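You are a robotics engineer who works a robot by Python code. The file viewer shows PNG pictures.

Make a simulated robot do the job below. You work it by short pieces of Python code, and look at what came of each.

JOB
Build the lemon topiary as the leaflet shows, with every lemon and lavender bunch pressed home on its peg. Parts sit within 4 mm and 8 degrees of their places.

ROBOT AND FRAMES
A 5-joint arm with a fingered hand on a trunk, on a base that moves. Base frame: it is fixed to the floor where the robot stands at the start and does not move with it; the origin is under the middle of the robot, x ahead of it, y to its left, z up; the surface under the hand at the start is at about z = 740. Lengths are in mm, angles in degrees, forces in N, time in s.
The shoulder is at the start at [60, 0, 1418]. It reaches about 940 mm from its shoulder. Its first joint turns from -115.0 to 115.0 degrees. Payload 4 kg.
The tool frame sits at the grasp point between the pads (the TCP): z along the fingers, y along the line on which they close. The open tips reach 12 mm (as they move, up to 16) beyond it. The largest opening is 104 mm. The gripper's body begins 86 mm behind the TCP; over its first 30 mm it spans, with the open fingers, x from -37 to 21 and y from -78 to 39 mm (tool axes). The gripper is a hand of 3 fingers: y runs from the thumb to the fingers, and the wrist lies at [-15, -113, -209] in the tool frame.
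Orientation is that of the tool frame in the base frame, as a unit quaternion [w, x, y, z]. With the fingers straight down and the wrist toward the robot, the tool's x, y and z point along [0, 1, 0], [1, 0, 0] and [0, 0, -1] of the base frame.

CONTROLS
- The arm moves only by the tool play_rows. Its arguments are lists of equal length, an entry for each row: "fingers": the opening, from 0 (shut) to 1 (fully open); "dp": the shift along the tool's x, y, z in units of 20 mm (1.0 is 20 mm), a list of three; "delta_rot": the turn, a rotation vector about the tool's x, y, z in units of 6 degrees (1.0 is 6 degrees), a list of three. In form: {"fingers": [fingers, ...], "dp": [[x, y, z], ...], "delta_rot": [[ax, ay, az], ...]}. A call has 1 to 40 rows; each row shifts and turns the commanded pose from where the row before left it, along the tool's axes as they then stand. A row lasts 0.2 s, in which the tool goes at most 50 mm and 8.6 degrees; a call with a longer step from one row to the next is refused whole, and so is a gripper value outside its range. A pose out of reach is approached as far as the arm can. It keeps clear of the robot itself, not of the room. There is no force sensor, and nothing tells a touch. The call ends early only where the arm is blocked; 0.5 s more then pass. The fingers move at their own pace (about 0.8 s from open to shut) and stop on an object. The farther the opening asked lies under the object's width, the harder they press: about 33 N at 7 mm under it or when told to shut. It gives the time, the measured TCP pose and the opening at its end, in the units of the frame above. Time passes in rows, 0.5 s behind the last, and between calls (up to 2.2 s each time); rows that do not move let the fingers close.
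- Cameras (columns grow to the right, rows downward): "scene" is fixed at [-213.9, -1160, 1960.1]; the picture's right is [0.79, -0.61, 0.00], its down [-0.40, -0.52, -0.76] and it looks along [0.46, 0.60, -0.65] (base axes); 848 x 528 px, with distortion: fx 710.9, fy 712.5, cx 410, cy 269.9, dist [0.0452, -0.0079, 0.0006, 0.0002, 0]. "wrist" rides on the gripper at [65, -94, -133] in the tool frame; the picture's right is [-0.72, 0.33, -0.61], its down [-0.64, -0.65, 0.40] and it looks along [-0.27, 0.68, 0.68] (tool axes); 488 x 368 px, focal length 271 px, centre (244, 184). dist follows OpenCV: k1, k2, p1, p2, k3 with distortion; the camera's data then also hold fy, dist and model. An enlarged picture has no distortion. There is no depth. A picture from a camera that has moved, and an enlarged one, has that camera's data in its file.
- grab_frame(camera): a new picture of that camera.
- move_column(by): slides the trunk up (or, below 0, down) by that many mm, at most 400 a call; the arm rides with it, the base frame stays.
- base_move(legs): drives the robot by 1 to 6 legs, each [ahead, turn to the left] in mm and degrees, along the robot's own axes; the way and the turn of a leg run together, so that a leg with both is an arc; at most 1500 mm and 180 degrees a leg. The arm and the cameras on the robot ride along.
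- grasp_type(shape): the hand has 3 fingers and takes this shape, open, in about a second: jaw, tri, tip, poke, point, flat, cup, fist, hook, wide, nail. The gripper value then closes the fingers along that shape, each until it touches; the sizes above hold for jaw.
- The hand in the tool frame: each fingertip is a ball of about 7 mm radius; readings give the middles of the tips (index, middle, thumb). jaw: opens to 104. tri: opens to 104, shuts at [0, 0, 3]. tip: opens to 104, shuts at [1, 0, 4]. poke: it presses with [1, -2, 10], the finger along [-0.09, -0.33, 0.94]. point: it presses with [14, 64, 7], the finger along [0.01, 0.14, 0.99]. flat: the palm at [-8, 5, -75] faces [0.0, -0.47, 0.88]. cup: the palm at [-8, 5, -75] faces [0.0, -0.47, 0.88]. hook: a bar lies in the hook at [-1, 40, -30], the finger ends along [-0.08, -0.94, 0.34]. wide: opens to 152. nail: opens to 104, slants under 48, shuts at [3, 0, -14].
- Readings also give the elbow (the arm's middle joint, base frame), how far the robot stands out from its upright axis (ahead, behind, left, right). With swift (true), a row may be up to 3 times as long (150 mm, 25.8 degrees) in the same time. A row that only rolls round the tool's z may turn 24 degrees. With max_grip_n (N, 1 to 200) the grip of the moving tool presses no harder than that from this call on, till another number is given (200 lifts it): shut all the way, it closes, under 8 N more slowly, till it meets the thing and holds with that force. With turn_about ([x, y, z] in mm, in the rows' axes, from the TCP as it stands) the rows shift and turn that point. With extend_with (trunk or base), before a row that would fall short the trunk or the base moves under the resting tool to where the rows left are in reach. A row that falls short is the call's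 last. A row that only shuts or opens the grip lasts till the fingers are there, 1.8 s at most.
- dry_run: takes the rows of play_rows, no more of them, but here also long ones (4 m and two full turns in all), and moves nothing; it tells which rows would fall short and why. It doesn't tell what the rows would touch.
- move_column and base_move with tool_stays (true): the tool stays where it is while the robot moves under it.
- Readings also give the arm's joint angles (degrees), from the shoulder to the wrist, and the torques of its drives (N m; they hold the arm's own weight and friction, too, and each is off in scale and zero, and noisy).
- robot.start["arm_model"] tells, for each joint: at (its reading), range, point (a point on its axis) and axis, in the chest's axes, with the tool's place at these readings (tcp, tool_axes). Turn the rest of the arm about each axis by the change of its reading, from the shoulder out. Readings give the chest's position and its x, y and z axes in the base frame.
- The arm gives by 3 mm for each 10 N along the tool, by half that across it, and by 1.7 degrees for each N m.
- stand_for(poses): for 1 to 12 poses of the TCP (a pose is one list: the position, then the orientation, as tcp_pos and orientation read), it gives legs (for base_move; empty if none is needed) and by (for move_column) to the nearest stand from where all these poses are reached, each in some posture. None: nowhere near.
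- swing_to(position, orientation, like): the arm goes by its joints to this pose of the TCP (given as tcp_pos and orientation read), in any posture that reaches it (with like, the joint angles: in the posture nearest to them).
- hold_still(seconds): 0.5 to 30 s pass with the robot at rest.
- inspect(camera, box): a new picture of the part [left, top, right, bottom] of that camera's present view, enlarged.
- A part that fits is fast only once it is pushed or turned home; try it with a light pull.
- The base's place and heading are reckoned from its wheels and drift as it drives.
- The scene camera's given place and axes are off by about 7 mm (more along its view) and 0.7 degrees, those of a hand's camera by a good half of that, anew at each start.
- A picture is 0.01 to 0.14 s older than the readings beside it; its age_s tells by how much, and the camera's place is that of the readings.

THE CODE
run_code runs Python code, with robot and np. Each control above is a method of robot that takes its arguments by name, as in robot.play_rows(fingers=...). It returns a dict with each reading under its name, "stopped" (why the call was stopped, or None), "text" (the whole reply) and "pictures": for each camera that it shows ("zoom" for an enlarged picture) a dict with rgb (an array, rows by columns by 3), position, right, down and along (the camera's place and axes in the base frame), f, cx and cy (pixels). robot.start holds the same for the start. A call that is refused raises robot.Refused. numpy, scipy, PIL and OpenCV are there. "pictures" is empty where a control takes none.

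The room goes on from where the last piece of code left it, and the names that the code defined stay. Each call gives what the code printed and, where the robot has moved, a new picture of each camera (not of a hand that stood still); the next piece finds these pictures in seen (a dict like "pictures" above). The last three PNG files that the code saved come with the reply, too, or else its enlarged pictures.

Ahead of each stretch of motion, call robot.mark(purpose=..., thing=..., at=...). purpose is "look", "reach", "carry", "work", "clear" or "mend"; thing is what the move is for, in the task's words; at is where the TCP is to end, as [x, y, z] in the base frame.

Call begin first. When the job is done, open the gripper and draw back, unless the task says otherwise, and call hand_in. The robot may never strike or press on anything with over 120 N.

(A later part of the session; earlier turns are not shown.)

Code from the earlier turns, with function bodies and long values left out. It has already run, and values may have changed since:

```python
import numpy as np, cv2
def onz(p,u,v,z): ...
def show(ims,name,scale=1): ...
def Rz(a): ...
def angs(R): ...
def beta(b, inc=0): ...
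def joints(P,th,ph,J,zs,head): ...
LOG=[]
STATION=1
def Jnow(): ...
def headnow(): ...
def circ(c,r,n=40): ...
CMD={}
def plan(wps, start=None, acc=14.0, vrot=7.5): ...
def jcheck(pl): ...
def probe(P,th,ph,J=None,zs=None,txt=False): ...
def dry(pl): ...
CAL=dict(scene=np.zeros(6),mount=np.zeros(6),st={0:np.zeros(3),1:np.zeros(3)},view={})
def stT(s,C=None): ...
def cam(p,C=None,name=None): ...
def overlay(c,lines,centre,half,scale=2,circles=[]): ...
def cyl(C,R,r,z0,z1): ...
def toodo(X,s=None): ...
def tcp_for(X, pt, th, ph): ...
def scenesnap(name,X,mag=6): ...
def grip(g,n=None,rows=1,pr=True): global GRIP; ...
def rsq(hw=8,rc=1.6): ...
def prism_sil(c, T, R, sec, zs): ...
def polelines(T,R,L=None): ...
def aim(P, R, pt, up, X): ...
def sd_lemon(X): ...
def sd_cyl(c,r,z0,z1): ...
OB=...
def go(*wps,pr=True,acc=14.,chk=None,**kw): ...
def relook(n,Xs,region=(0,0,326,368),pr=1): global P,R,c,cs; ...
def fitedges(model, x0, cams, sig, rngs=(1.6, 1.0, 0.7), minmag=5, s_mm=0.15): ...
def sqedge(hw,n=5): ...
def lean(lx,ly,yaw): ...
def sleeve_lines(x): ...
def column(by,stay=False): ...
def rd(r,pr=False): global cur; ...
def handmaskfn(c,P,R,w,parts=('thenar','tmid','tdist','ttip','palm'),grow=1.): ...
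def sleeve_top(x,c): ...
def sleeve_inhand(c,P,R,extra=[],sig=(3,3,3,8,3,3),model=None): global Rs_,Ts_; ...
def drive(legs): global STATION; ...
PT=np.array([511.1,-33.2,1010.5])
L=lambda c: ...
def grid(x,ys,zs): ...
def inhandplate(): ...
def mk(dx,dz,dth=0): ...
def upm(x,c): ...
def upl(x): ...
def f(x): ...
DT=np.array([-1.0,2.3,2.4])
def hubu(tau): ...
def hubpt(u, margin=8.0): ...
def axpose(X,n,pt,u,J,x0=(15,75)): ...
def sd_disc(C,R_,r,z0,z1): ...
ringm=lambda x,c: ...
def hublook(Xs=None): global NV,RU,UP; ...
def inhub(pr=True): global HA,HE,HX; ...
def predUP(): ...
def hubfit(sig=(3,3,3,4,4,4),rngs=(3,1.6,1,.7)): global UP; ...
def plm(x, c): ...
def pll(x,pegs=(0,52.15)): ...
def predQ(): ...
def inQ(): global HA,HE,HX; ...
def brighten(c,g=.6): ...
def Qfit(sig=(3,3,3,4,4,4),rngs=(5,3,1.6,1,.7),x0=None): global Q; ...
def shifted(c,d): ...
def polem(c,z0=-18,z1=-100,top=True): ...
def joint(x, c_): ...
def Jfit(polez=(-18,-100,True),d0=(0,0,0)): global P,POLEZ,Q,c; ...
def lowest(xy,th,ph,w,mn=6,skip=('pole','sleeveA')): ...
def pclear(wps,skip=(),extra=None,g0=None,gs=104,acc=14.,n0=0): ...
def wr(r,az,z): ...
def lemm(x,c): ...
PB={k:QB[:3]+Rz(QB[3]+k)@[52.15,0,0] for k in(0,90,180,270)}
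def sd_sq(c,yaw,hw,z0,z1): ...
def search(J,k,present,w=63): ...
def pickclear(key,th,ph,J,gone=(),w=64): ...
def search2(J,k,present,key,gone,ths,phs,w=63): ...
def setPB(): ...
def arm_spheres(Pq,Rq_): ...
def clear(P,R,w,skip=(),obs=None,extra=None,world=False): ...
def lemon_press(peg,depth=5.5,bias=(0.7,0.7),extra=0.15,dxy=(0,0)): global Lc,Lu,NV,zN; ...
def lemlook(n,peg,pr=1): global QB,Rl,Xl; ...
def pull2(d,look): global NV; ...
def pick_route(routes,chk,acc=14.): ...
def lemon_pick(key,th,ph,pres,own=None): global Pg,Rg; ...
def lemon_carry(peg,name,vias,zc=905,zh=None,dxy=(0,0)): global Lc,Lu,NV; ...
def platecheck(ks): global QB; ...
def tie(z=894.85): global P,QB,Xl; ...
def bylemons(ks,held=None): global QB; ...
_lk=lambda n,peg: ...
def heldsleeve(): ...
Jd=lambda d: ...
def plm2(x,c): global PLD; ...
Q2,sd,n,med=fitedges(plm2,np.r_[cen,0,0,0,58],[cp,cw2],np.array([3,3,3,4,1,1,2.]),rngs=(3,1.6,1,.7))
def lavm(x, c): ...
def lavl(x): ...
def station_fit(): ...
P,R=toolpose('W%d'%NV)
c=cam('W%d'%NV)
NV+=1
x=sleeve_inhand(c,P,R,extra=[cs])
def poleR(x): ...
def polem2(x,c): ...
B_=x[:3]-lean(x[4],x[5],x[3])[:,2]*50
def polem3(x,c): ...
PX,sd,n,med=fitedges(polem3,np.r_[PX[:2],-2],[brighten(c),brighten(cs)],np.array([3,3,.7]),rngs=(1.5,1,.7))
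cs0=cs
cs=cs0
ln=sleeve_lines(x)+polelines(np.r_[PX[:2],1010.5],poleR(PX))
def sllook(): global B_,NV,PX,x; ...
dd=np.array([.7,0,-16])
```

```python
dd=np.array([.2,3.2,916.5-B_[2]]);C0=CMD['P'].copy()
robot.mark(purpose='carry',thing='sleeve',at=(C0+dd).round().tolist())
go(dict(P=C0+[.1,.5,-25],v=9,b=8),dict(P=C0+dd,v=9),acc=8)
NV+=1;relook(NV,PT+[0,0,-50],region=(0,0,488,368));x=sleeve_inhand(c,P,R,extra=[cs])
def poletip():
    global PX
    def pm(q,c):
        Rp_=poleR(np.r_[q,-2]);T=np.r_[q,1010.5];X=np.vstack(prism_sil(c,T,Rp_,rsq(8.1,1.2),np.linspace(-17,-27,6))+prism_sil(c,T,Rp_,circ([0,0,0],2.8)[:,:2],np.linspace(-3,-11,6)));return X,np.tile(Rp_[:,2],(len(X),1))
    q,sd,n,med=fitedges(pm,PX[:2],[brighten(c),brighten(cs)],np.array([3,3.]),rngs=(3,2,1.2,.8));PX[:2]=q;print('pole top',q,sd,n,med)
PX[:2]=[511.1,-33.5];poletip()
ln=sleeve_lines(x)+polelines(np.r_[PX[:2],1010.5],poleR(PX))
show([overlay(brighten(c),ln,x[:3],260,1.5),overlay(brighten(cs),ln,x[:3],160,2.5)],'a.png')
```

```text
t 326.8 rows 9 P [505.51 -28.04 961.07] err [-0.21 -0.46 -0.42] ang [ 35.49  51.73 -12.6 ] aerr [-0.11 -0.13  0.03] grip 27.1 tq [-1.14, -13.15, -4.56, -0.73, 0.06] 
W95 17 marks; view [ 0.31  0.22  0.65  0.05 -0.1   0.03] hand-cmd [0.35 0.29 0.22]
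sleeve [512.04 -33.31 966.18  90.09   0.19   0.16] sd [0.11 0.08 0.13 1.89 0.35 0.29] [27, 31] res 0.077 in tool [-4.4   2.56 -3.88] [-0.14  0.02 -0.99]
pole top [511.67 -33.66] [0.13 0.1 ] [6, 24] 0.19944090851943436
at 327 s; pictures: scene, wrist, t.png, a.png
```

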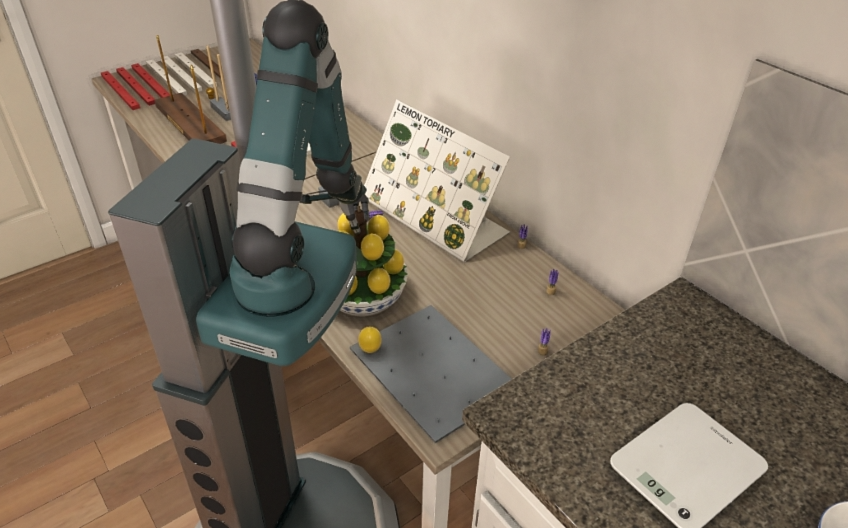

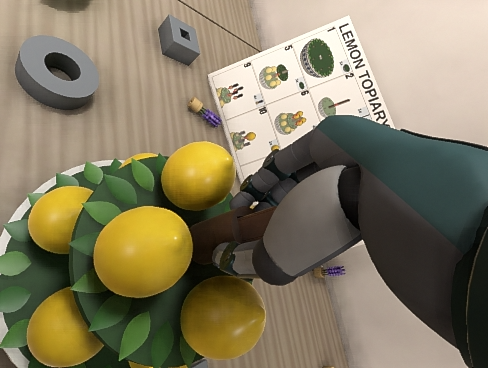

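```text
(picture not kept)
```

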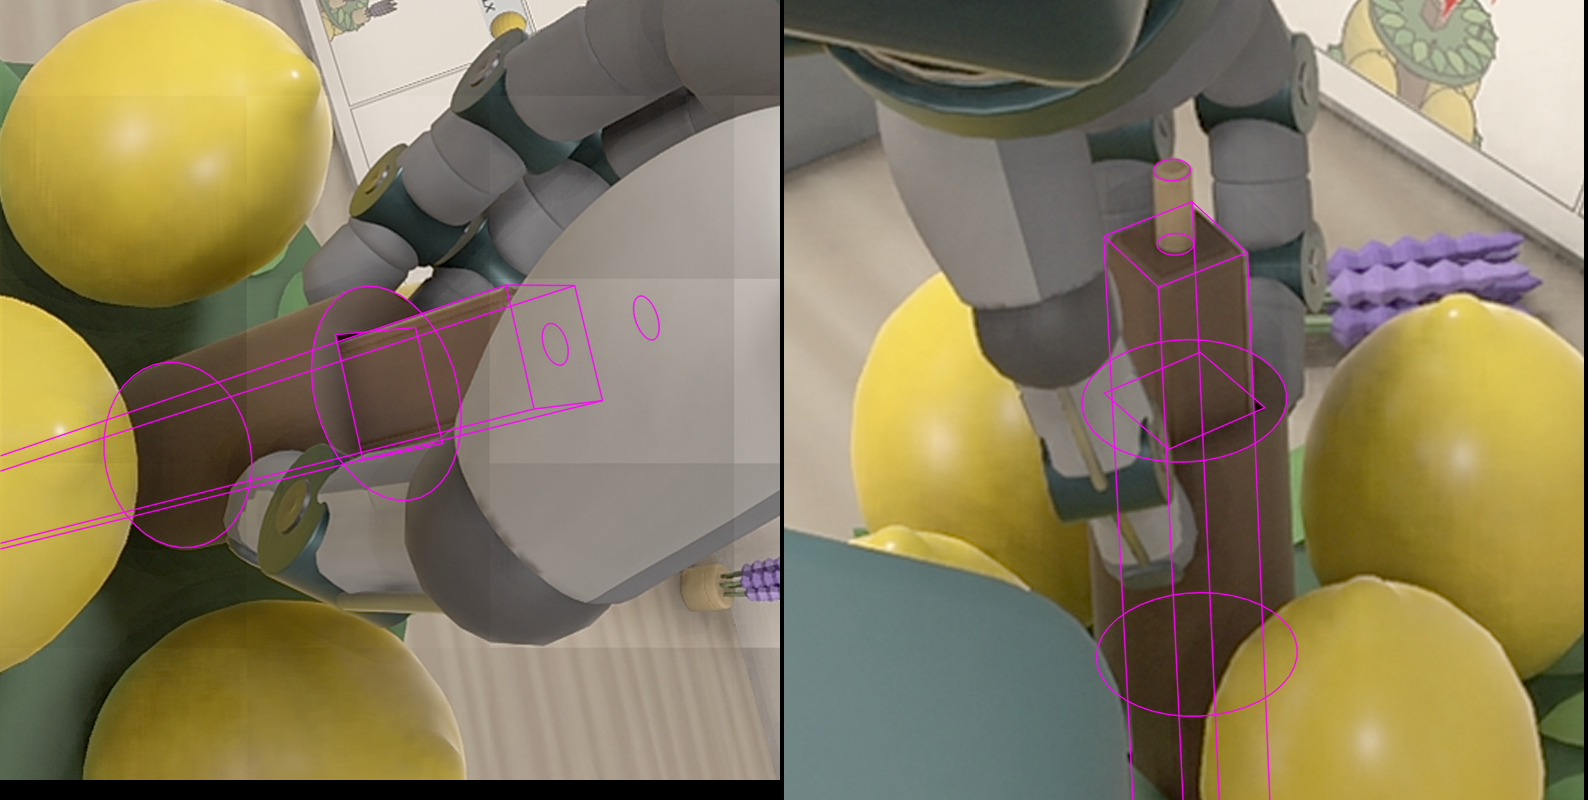

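```python
robot.mark(purpose='clear',thing='sleeve',at=(CMD['P']+[0,0,78]).round().tolist())
grip(.38)
w=[dict(d=[0,0,30],v=14,b=10,g=.4),dict(d=[0,0,48],v=24,g=.6)];print(pclear(w));go(*w)
NV+=1;relook(NV,PT+[0,0,-50],region=(0,0,488,368));poletip()
x,sd,n,med=fitedges(sleeve_top,np.r_[511.5,-33.5,944.9,-2,0,0,15.93,50.05,9.03],[brighten(c),brighten(cs)],np.array([2,2,4,3,.5,.5,.01,.01,.01]),rngs=(3,2,1,.7));print(x,sd,n,med)
ln=sleeve_lines(x)+polelines(np.r_[PX[:2],1010.5],poleR(PX))
show([overlay(brighten(c),ln,x[:3],200,2),overlay(brighten(cs),ln,x[:3]+[0,0,15],160,2.5)],'a.png')
```

```text
t 327.9 grip 39.7 [[5.8, 27.0, 4.2], [-12.0, 27.0, 3.5], [-0.4, -27.6, 3.1]] None
[(7.1, 'onB90', 'itip', 0, 20), (8.1, 'onB0', 'mtip', 0, 20), (8.3, 'pole', 'ttip', 0, 20), (12.8, 'onB180', 'ttip', 0, 20), (14.6, 'onB270', 'ttip', 0, 20)]
t 329.4 rows 6 P [ 506.49  -27.   1038.15] err [ 0.78  0.58 -1.33] ang [ 35.44  51.7  -12.64] aerr [-0.16 -0.16 -0.01] grip 61.3 tq [-1.45, -9.6, -6.35, -0.64, 0.11] 
W96 16 marks; view [ 0.06 -0.01  0.94  0.08 -0.12  0.04] hand-cmd [0.85 0.57 0.01]
pole top [511.13 -34.28] [0.08 0.08] [24, 23] 0.16479249112852215
[511.07 -33.7  944.81   0.46   1.46   0.21  16.01  50.05   9.03] [0.06 0.05 0.12 0.77 0.31 0.16 0.03 0.01 0.01] [62, 46] 0.10712055540047387
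at 329 s; pictures: scene, wrist, t.png, a.png
```

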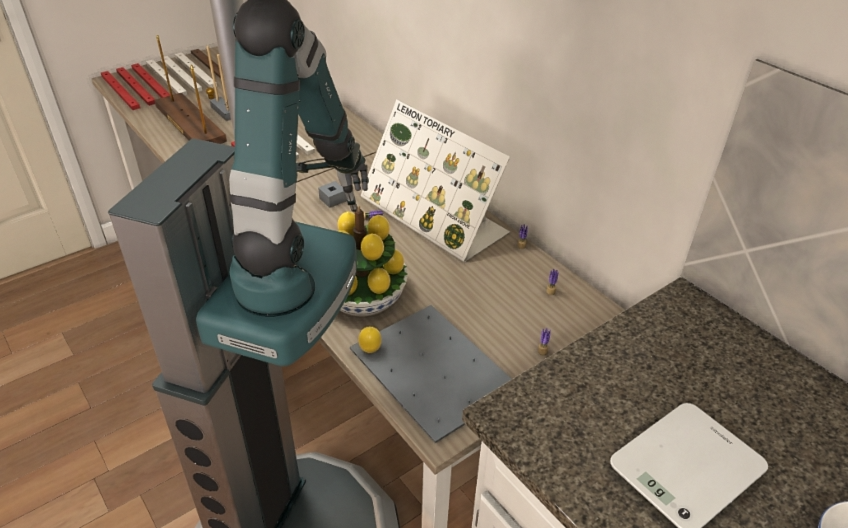

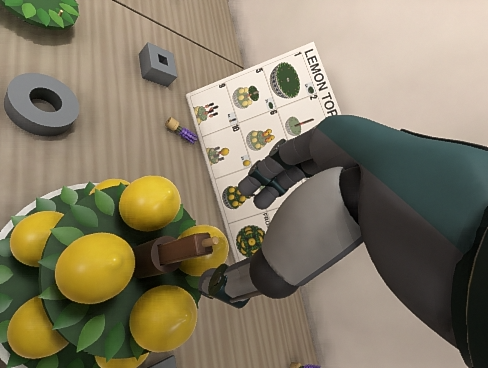

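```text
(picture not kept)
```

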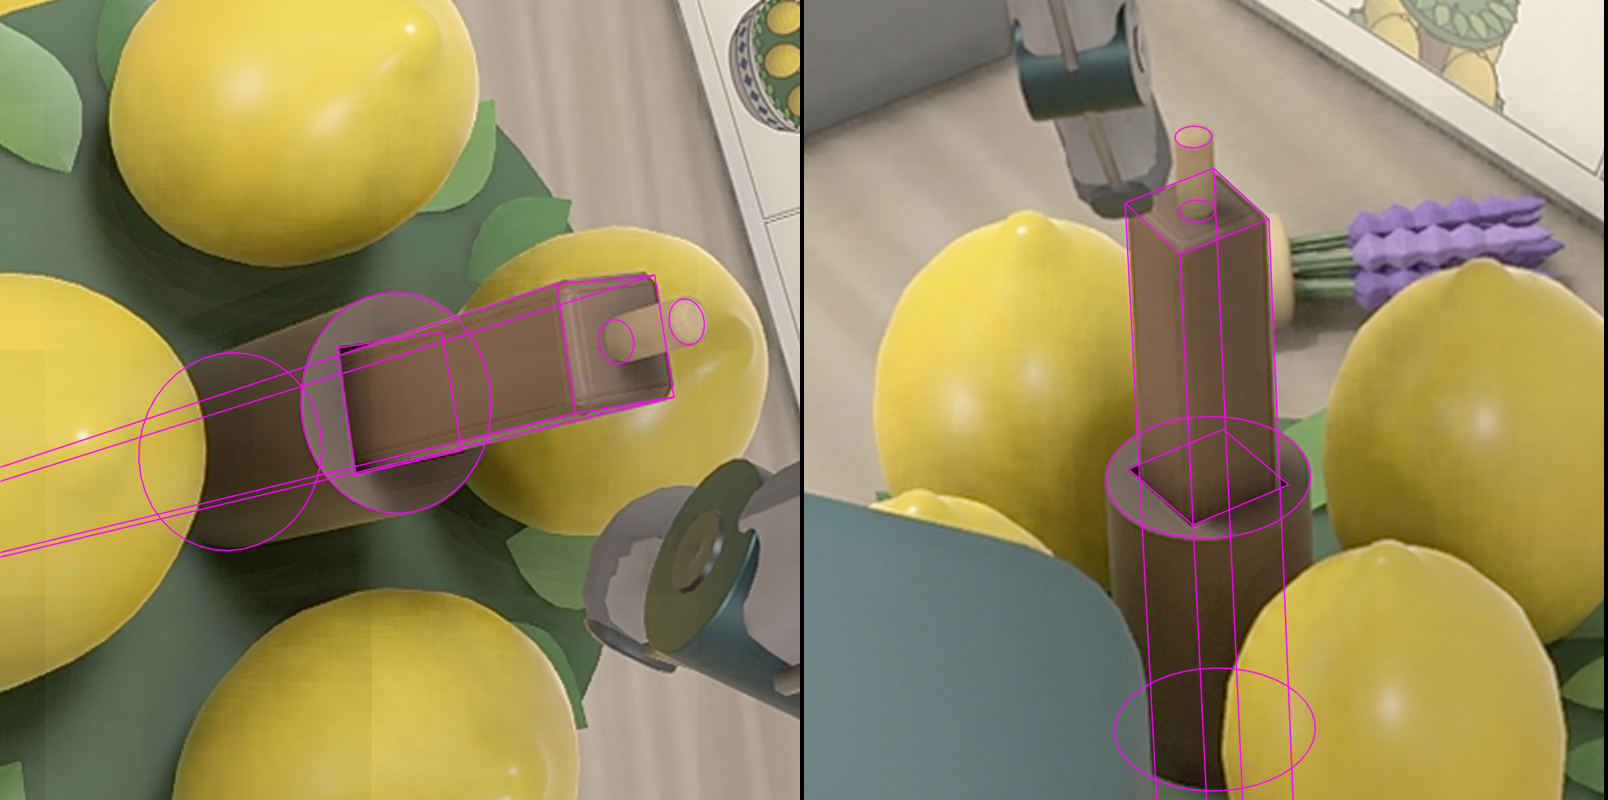

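```python
p=robot.grab_frame(camera='scene')['pictures']['scene'];z=robot.inspect(camera='scene',box=[230,380,470,528])['pictures']['zoom'];z['cam']='scene';z['st']=None
cz=cam(z);ch=np.array(cur['chest position'])
Rs,ts=stT(STATION);cw_=Rs@ch+ts
im=overlay(cz,[circ([cw_[0],cw_[1],h],r,72) for h,r in((250,286),(250,326),(100,286))]+[[(332,-500,0),(332,-500,738)]],onz(cz,424,260,200),430,1.2)
show([im],'a.png');print(cur['stands out'],cw_)
print([ (k,np.round(LOG[k]['chest position']),LOG[k]['stands out']) for k in range(0,len(LOG),25) if 'stands out' in LOG[k]])
```

```text
[286.0, 286.0, 479.0, 326.0] [ 144.49 -222.93 1216.1 ]
[(0, array([  -0.,   -1., 1419.]), [465.0, 286.0, 326.0, 326.0]), (25, array([  55.,  -85., 1419.]), [513.0, 286.0, 326.0, 326.0]), (50, array([  55.,  -85., 1474.]), [286.0, 286.0, 444.0, 326.0]), (75, array([  56.,  -84., 1467.]), [451.0, 286.0, 563.0, 326.0]), (100, array([  26.,  -41., 1467.]), [286.0, 286.0, 577.0, 326.0]), (125, array([-121.,  180., 1215.]), [443.0, 286.0, 717.0, 326.0]), (150, array([-120.,  180., 1215.]), [566.0, 286.0, 384.0, 326.0])]
at 329 s; pictures: a.png
```

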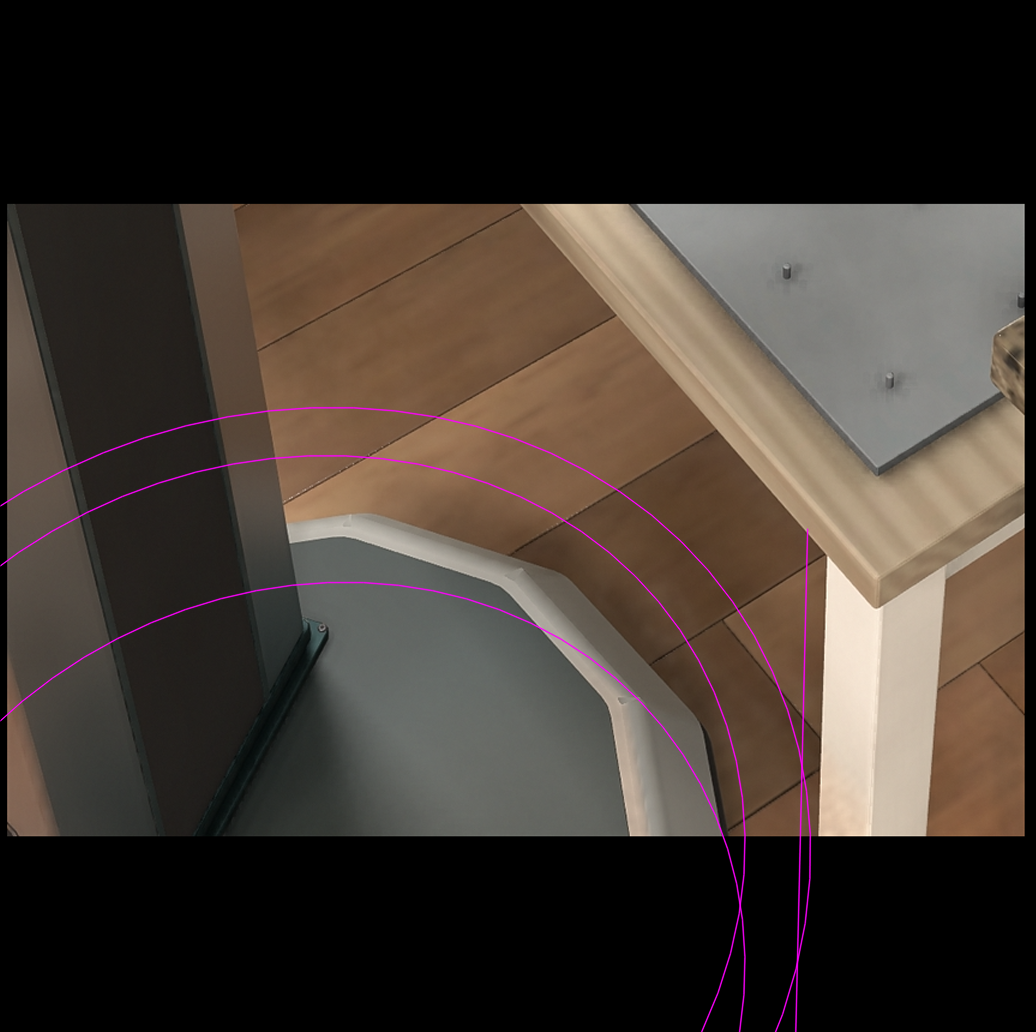

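```python
OB['sleeveB']=sd_cyl([511.1,-33.6],16.3,894,945)
robot.mark(purpose='reach',thing='small plate',at=[460,393,790])
r=rd(robot.grasp_type(shape='wide'));GRIP=1.0
drive([[0,20]])
NV+=1;relook(NV,Q2[:3],region=(0,0,488,368));print(CAL['st'][STATION],Jnow(),cur['fingertips'])
PLD=(58.0,28.1)
show([overlay(c,pll(Q2,(45,42.1)),Q2[:3],160,2.5),overlay(cs,pll(Q2,(45,42.1)),Q2[:3],160,2.5)],'a.png')
th,ph=beta(0)
for th,ph in((53,0),(53,-6),(53,6)):
    ptm=np.array([-1.3,-.3,0.])+DT
    a=angs(tcp_for(Q2[:3],ptm,th,ph)[1])[0];b=angs(tcp_for([511.1,-33.6,1000],ptm,th,ph)[1])[0];print(a,b,'yaw needed',-2+a-b,joints(tcp_for(Q2[:3],ptm,th,ph)[0],th,ph,Jnow(),cur['chest position'][2],headnow()),joints(tcp_for([511.1,-33.6,1060],ptm,th,ph)[0],th,ph,Jnow(),cur['chest position'][2],headnow()))
```

```text
t 332.1 chest [144.8, -220.9, 1216.1] -36.43 cmd [ 419.49   84.13 1038.58] [ 55.37  51.75 -12.94] 152.0
W97 6 marks; view [-0.   -0.    0.55  0.01 -0.09 -0.  ] hand-cmd [ 0.73  0.5  -0.21]
[-0.28 -1.89 -0.14] [ 193.08 -256.53] [[6.6, 83.2, -14.2], [-10.7, 83.6, -12.9], [0.3, -84.6, -14.2]]
66.77910929281411 33.486582256644155 yaw needed 31.292527036169957 [-103.21   78.9    63.03    1.07    0.    631.14] [-69.91   3.   145.26  -5.26   0.   279.73]
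67.08350957214671 34.03681731405846 yaw needed 31.04669225808825 [-103.51   78.94   62.77    1.29   -6.    631.81] [-70.46   3.02 145.05  -5.08  -6.   280.88]
66.48616865327264 32.95694751570641 yaw needed 31.529221137566232 [-102.91   78.85   63.37    0.79    6.    630.26] [-69.38   2.98 145.53  -5.51   6.   278.21]
at 332 s; pictures: scene, wrist, t.png, a.png
```

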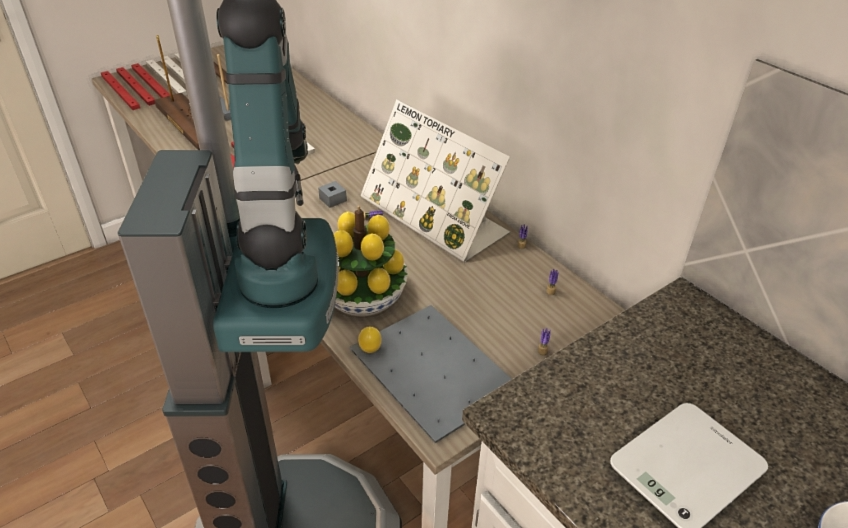

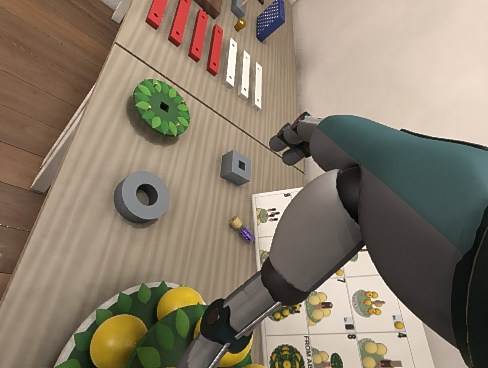

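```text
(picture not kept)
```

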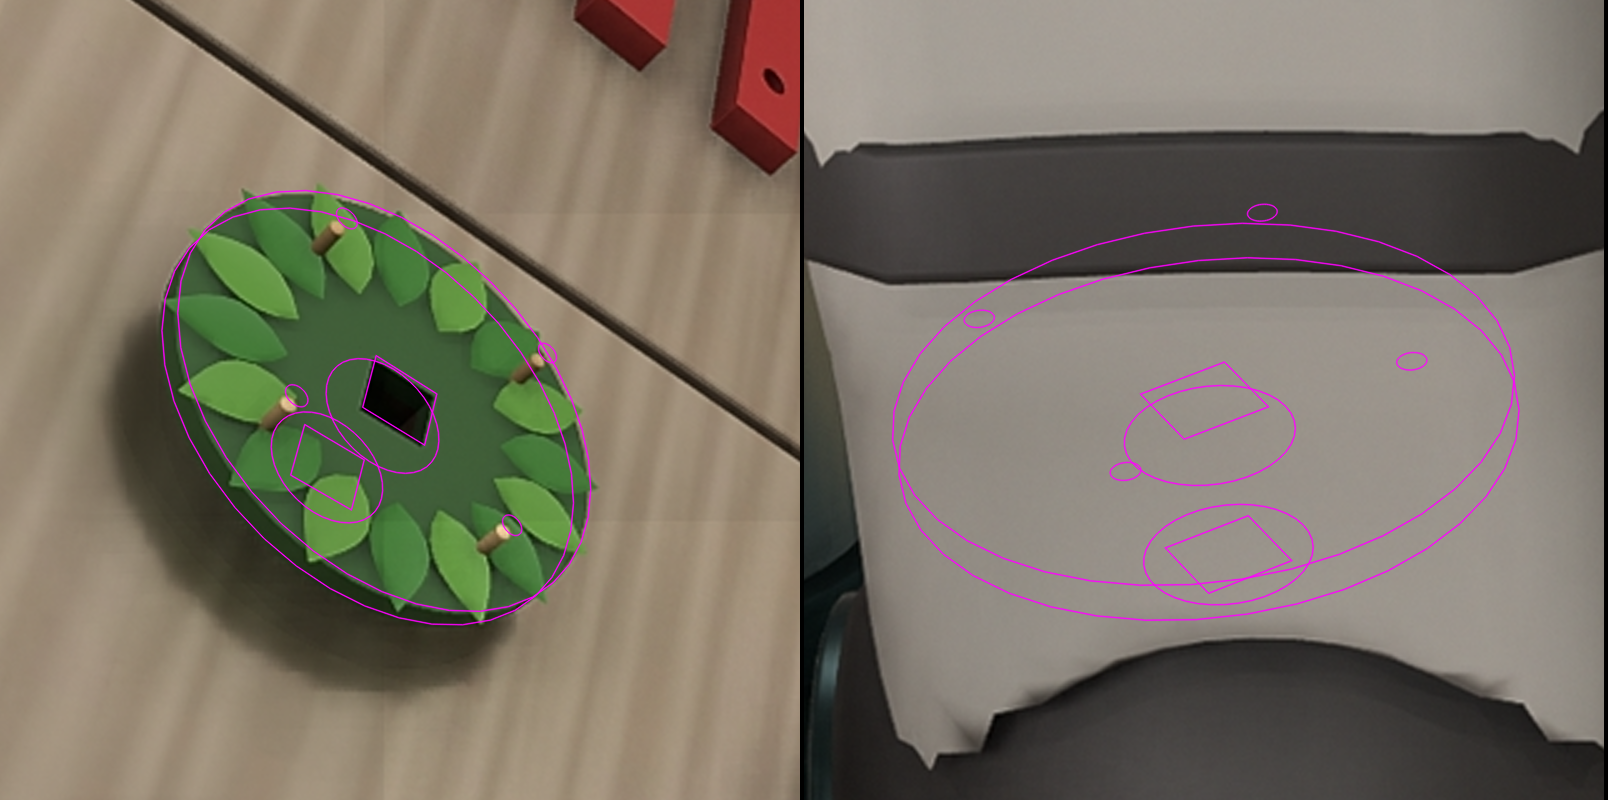

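```python
for th,ph in((53,0),(53,-6),(53,-12),(54,0)):
    Pq,_=tcp_for([511.1,-33.6,1055],ptm,th,ph)
    w=[dict(P=[470,100,1060],th=th,ph=ph),dict(P=Pq,b=1),dict(P=Pq-[0,0,78],v=10)]
    print(th,ph,jcheck(plan(w))[1:],dry(plan(w))[:200])
X4=np.array([680,200,750.]);scenesnap('S97b',X4)
show([overlay(c,[],X4,110,3.6),overlay(cam('W92'),[],X4,110,3.6)],'a.png')
```

```text
53 0 (array([-91.,   4., 137., -23., -12., 274.]), array([-70.,  20., 146.,  -4.,   0., 328.])) every row is in reach
53 -6 (array([-91.,   4., 136., -23., -12., 275.]), array([-70.,  20., 146.,  -4.,  -6., 330.])) every row is in reach
53 -12 (array([-91.,   4., 136., -22., -13., 276.]), array([-71.,  20., 146.,  -3., -12., 329.])) every row is in reach
54 0 (array([-91.,   5., 136., -21., -12., 278.]), array([-70.,  20., 146.,  -2.,   0., 332.])) every row is in reach
at 332 s; pictures: scene, wrist, a.png
```

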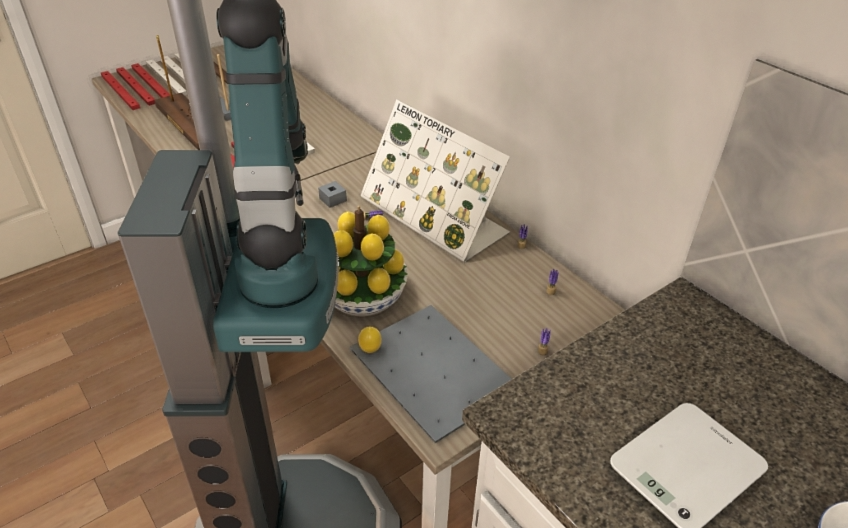

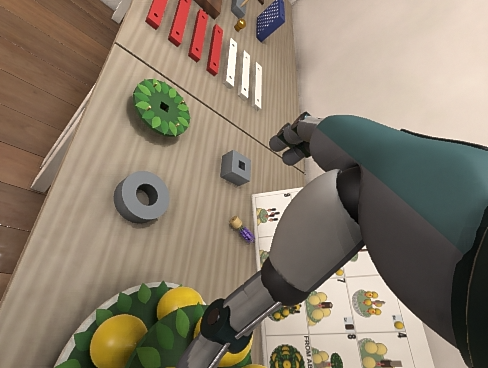

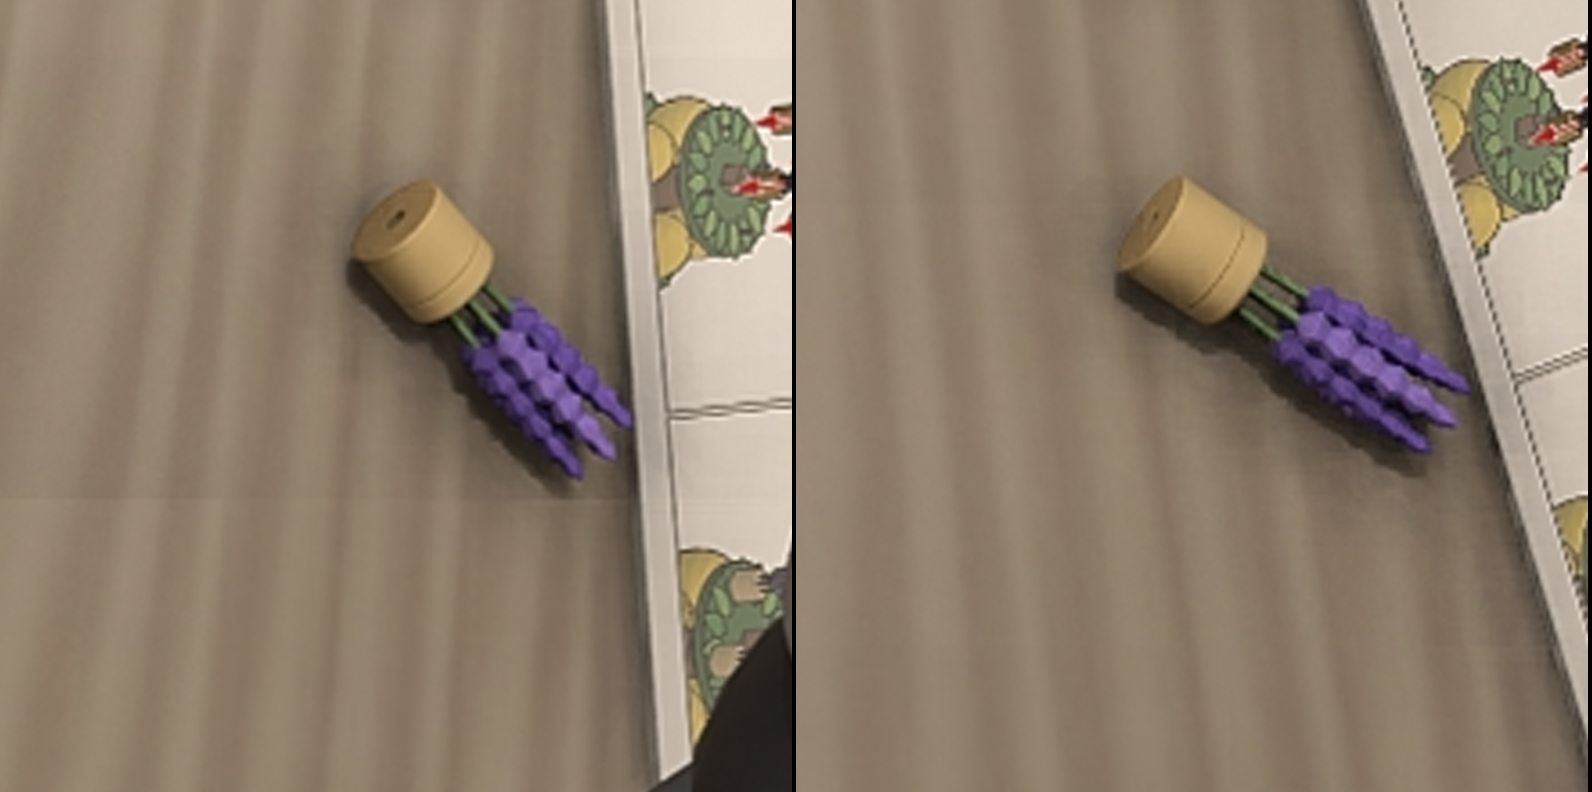

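```python
z=robot.inspect(camera='scene',box=[180,190,420,370])['pictures']['zoom'];z['cam']='scene';z['st']=None;cz=cam(z)
ch=stT(STATION)[0]@np.array(cur['chest position'])+stT(STATION)[1];hd=headnow()
ln=[[ch+Rz(hd)@[a,b,h] for a,b in((-100,-150),(150,-150),(150,150),(-100,150),(-100,-150))] for h in(-140,-220)]
show([overlay(cz,ln,onz(cz,424,264,1050),400,1.2)],'a.png')
PA={k:np.array([511.1,-33.4,981.0])+Rz(k)@[42.1,0,0] for k in(43,133,223,313)}
def okpose(X,th,ph,zs,dzs=(11,45)):
    o=[]
    for dz in dzs:
        Pq=toodo(X)+[0,0,dz];jj=joints(Pq,th,ph,Jnow(),zs,headnow())
        o.append(bool(jj[2]<145.5 and jj[1]>-16 and abs(jj[3])<113) and probe(Pq,th,ph,zs=zs))
    return int(all(o))
for zs in(1105,1215,1330,1467):
    print(zs,{k:[okpose(PA[k],th,ph,zs) for th,ph in((53,0),(58,0),(63,0),beta(-45))] for k in PA},'top',[okpose([511,-33,1030],th,0,zs) for th in(53,65)])
```

```text
1105 {43: [1, 1, 1, 0], 133: [1, 1, 1, 0], 223: [0, 0, 1, 0], 313: [1, 1, 1, 0]} top [1, 1]
1215 {43: [1, 1, 1, 0], 133: [0, 1, 1, 0], 223: [0, 0, 0, 0], 313: [1, 1, 1, 0]} top [1, 1]
1330 {43: [1, 1, 1, 0], 133: [1, 1, 1, 0], 223: [0, 0, 1, 0], 313: [1, 1, 1, 0]} top [1, 1]
1467 {43: [1, 1, 1, 0], 133: [1, 1, 1, 0], 223: [0, 0, 1, 0], 313: [1, 1, 1, 0]} top [1, 1]
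at 332 s; pictures: scene, wrist, a.png
```

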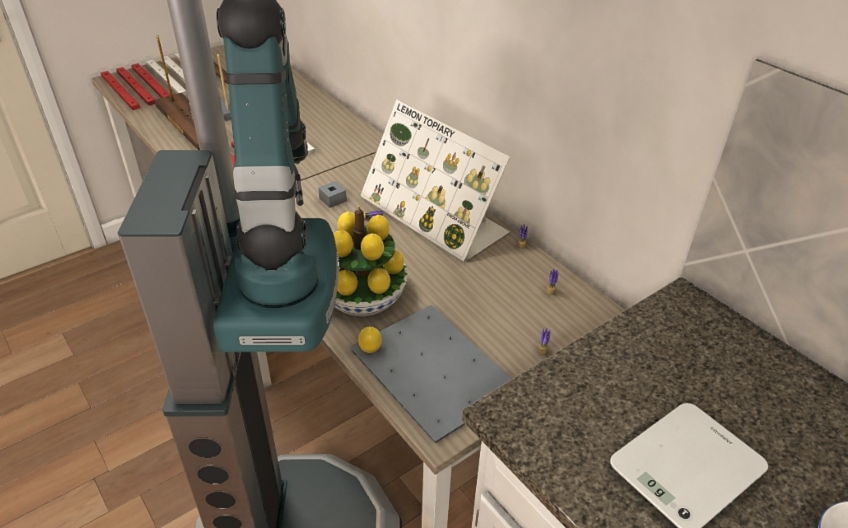

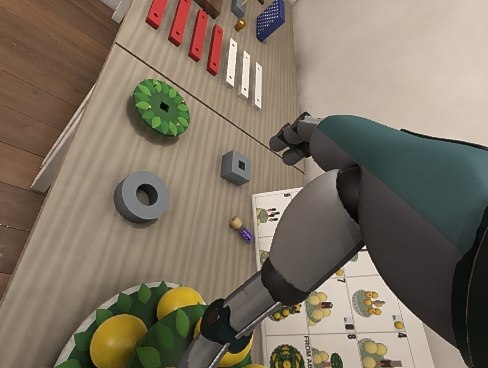

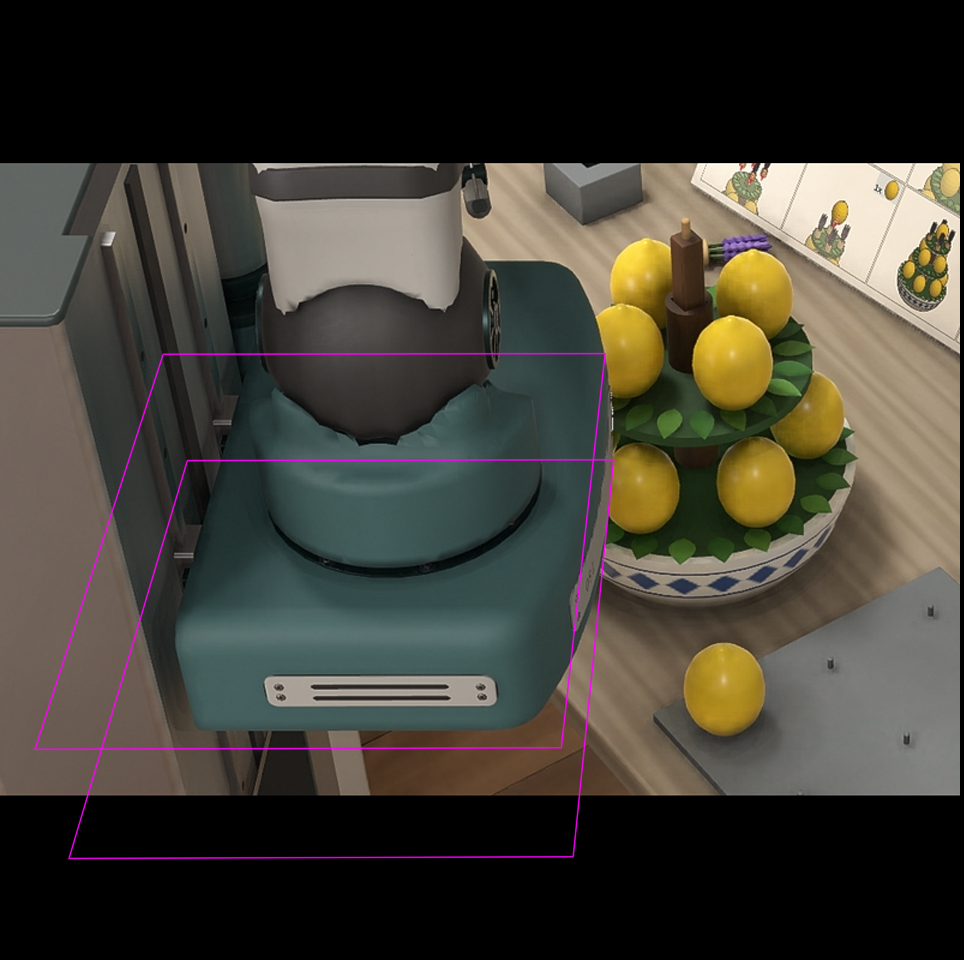

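```python
TH,PH=53,0;Q2[3]=-1.0
tiW=np.array([6,72.3,-5.5])+DT
def idx2(a,back,h,r=42.1,t=None):
    return tcp_for(Q2[:3]+Rz(a)@[r,-back,h],tiW if t is None else t,TH,PH)[0]
Pa=idx2(44,15,30)
w=[dict(P=Pa+[0,0,110],th=TH,ph=PH,g=.87)];print(pclear(w,gs=152))
robot.mark(purpose='reach',thing='small plate',at=Pa.round().tolist())
go(*w);column(-110)
def plS(x,c):
    X,T=plm(x,c);Rr=lean(x[4],x[5],x[3]);A=[X];B=[T]
    for a in(45,135,225,315):
        C_=x[:3]+Rr@Rz(a)@[42.1,0,0];s_=np.vstack(prism_sil(c,C_,Rr,circ([0,0,0],2.0)[:,:2],np.linspace(3.5,9,4)));A.append(s_);B.append(np.tile(Rr[:,2],(len(s_),1)))
    return np.vstack(A),np.vstack(B)
def plSl(x):
    Rr=lean(x[4],x[5],x[3]);return pll(x,(45,42.1))[:-4]+sum([cyl(x[:3]+Rr@Rz(a)@[42.1,0,0],Rr,2,0,11) for a in(45,135,225,315)],[])
def smalllook(scene=False,sig=(3,3,.3,4,.2,.2),rngs=(3,2,1.2,.7),w=132):
    global NV,Q2,PLD
    PLD=(58.0,28.1);NV+=1;relook(NV,Q2[:3],region=(0,0,488,368));c['mask']=handmaskfn(c,P+R@DT,R,w)
    Q2,sd,n,med=fitedges(plS,Q2[:6],[c]+([cs] if scene else []),np.array(sig,float),rngs=rngs);print('small plate',Q2,sd,n,round(med,2))
    tp=P+(np.array(cur['fingertips'])+DT)@R.T-Q2[:3];print('tips r,az,h',[(round(np.hypot(*t[:2]),1),round(np.degrees(np.arctan2(t[1],t[0])),1),round(t[2],1)) for t in tp],cur['fingertips'],cur['grip_width'])
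    show([overlay(c,plSl(Q2),Q2[:3],380,1.1)]+([overlay(cs,plSl(Q2),Q2[:3],190,2.2)] if scene else []),'a.png')
smalllook()
```

```text
[(37.0, 'tray', 'arm', 0, 74), (103.3, 'onB180', 'ttip', 2, 74), (114.1, 'onB90', 'ttip', 16, 74), (119.5, 'pole', 'ttip', 2, 74), (120.6, 'plate2', 'itip', 73, 74)]
t 334.6 rows 10 P [470.86 344.54 914.58] err [-0.38 -0.68  0.15] ang [63.83 53.3   0.04] aerr [-0.04  0.3   0.04] grip 131.5 tq [-1.53, -21.9, -7.23, -0.74, 0.08] 
t 336.5 chest [143.7, -218.9, 1105.5] cmd [471.47 346.01 804.18] [63.8  53.   -0.08] None 131.5 []
W98 0 marks; view None hand-cmd [-0.   -0.55  0.89]
small plate [459.07 392.72 776.51  -0.39   0.15  -0.01] [0.06 0.07 0.13 0.06 0.09 0.1 ] [93] 0.04
tips r,az,h [(np.float64(47.3), np.float64(25.2), np.float64(32.3)), (np.float64(60.0), np.float64(12.1), np.float64(31.6)), (np.float64(116.2), np.float64(-98.7), np.float64(33.4))] [[5.8, 73.5, -6.3], [-11.8, 73.8, -5.6], [0.2, -74.3, -7.1]] 131.5
at 336 s; pictures: scene, wrist, t.png, a.png
```

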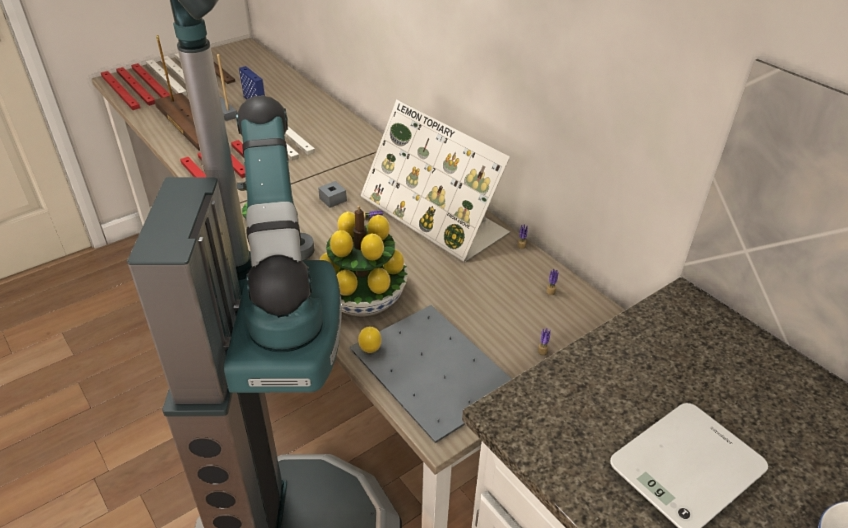

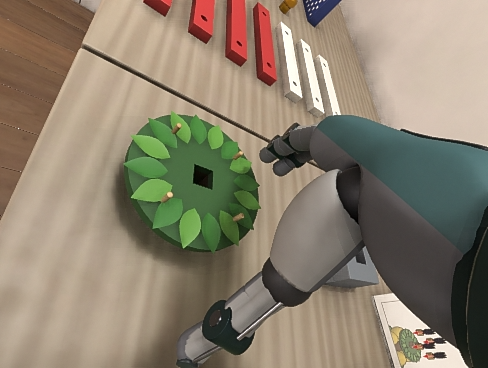

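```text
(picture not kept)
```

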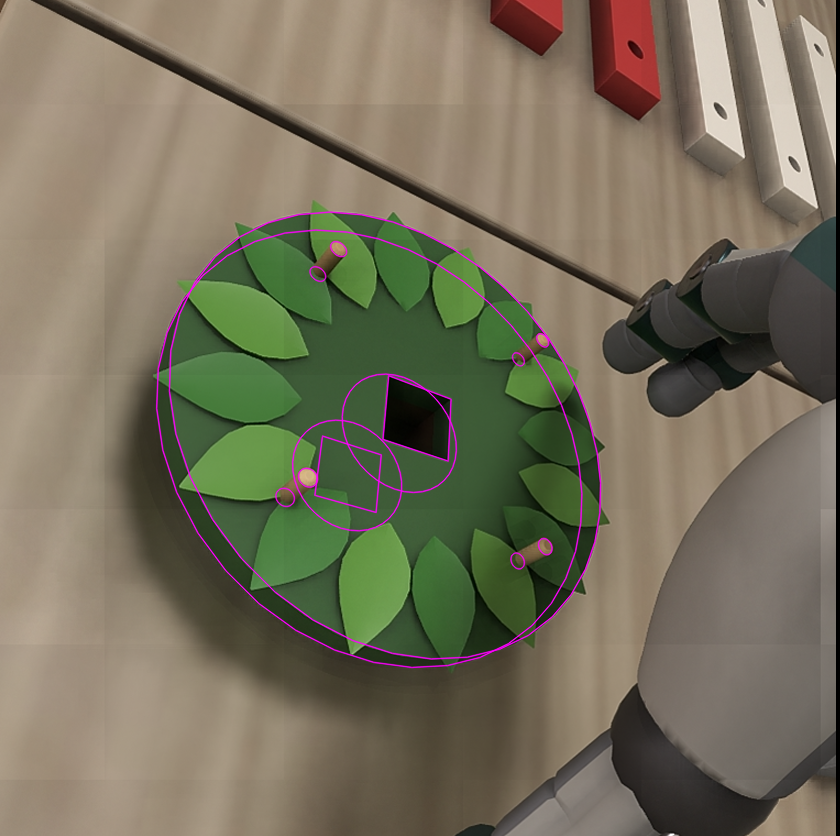

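```python
tiW=np.array([5.9,73.3,-6])+DT
def ia(a,back,h,r=42.1): return aim(P,R,tiW,None,Q2[:3]+Rz(a)@[r,-back,h])['P']
a0=45+Q2[3];a1=77.8
w=[dict(P=ia(a0,13,9),b=4,v=9)]+[dict(P=ia(a,8.7,9),b=2,v=5) for a in np.linspace(a0,a1,6)]
robot.mark(purpose='work',thing='small plate',at=w[-1]['P'].round().tolist())
go(*w,acc=9,max_grip_n=10)
Q2[3]=31;smalllook(sig=(3,3,1,5,.2,.2),rngs=(4,3,2,1.2,.7))
```

```text
t 338.5 rows 9 P [450.13 364.19 782.03] err [0.92 0.09 0.82] ang [66.01 53.02 -0.1 ] aerr [-0.11  0.02 -0.02] grip 131.5 tq [-1.12, -22.14, -7.2, -0.77, 0.11] 
W99 0 marks; view None hand-cmd [0.86 0.25 0.65]
small plate [459.85 397.16 776.96  31.46   0.06   0.05] [0.08 0.09 0.14 0.07 0.1  0.1 ] [74] 0.04
tips r,az,h [(np.float64(39.9), np.float64(63.4), np.float64(8.7)), (np.float64(44.6), np.float64(40.2), np.float64(8.0)), (np.float64(108.1), np.float64(-110.1), np.float64(9.7))] [[5.8, 73.5, -6.3], [-11.8, 73.8, -5.6], [0.2, -74.3, -7.1]] 131.5
at 339 s; pictures: scene, wrist, t.png, a.png
```

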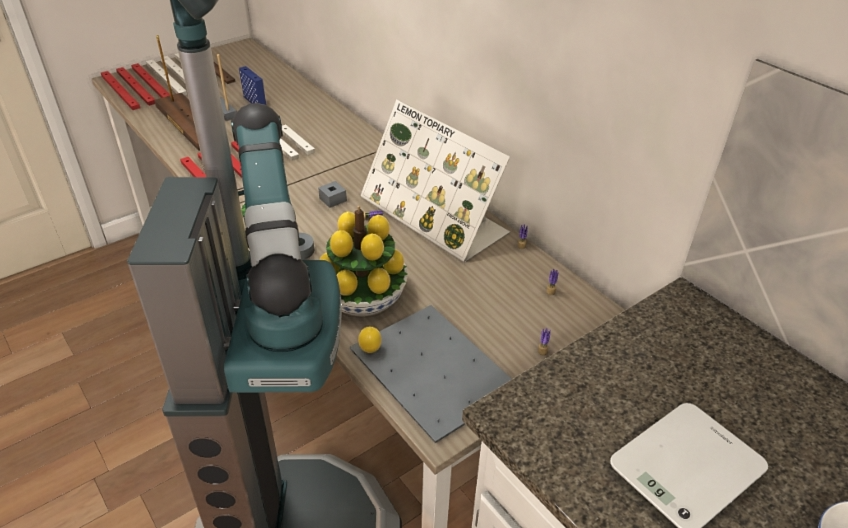

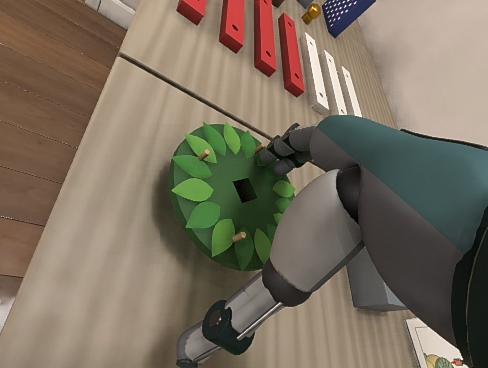

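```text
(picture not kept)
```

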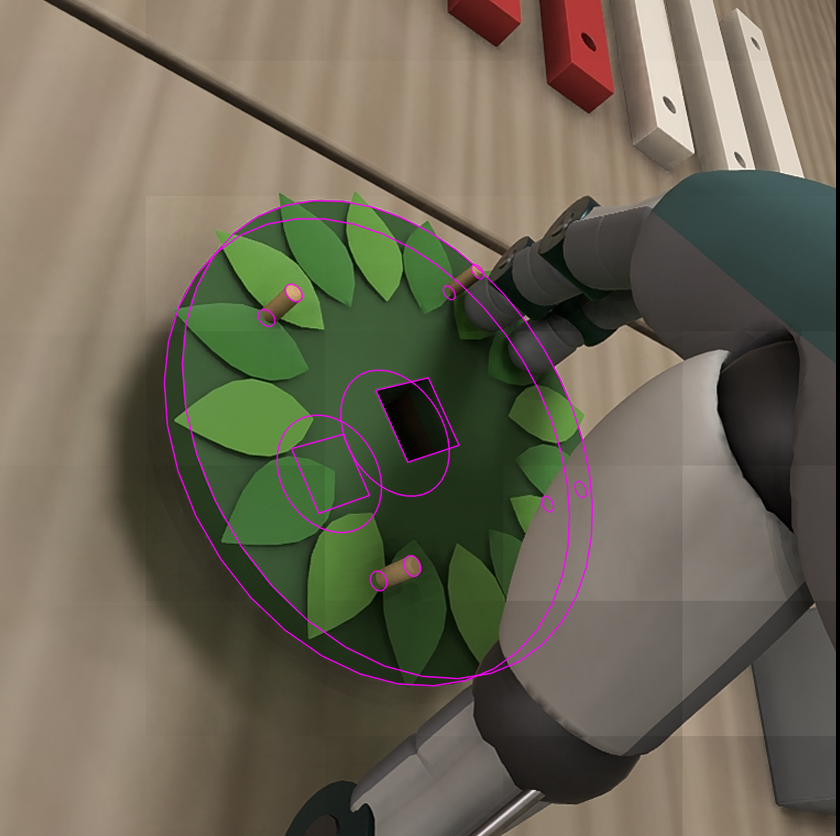

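```python
SPP=np.array([-1.3,-.5,-4.0])+DT
Pg=aim(P,R,SPP,None,Q2[:3])['P'];Rc=CMD['R'];print(Pg-CMD['P'],Rc.T@(Pg-CMD['P']))
w=[dict(P=CMD['P']+Rc@[-1.5,16,-2],b=5,v=10),dict(P=Pg+[0,0,6],b=3,v=10),dict(P=Pg,v=6)]
robot.mark(purpose='reach',thing='small plate',at=Pg.round().tolist())
go(*w,acc=9)
smalllook(sig=(3,3,1,3,.2,.2));print(R.T@(Q2[:3]-P)-SPP)
```

```text
[ 5.72 34.73 -6.51] [ 8.79 34.09  6.51]
t 340.1 rows 6 P [455.6  399.93 773.66] err [ 0.67  1.1  -1.04] ang [66.91 53.19  0.19] aerr [0.07 0.19 0.27] grip 131.4 tq [-0.85, -23.17, -7.62, -0.8, 0.07] 
W100 0 marks; view None hand-cmd [ 1.12  0.73 -0.72]
small plate [459.81 397.01 777.12  31.86   0.06   0.11] [0.09 0.09 0.17 0.12 0.14 0.12] [57] 0.03
tips r,az,h [(np.float64(75.1), np.float64(72.0), np.float64(0.5)), (np.float64(75.8), np.float64(58.6), np.float64(-0.2)), (np.float64(73.1), np.float64(-114.6), np.float64(1.8))] [[5.8, 73.5, -6.3], [-11.8, 73.8, -5.6], [0.2, -74.3, -7.1]] 131.4
[ 0.03 -0.72 -1.55]
at 340 s; pictures: scene, wrist, t.png, a.png
```

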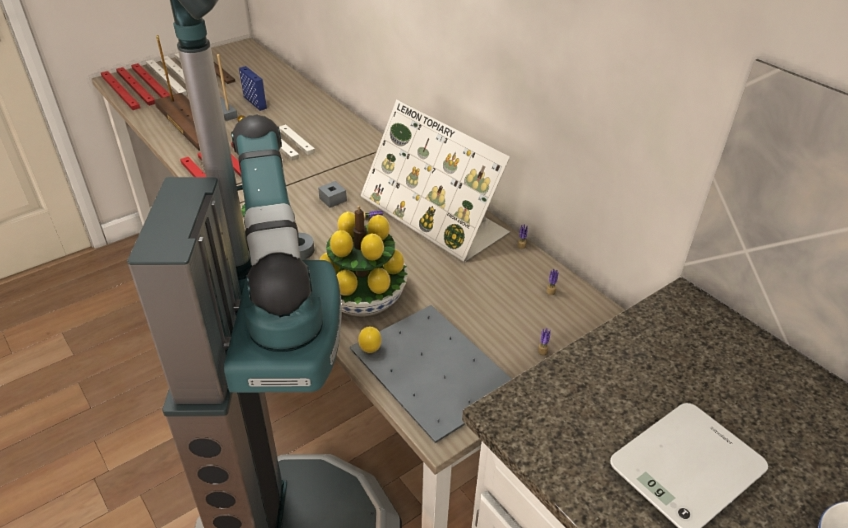

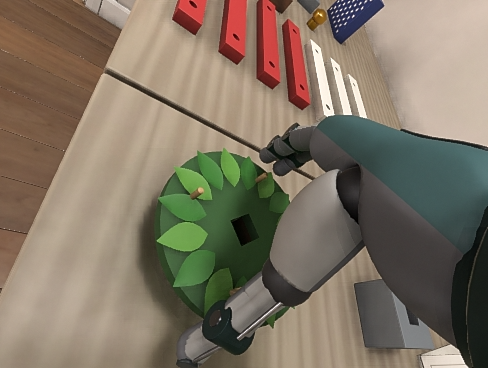

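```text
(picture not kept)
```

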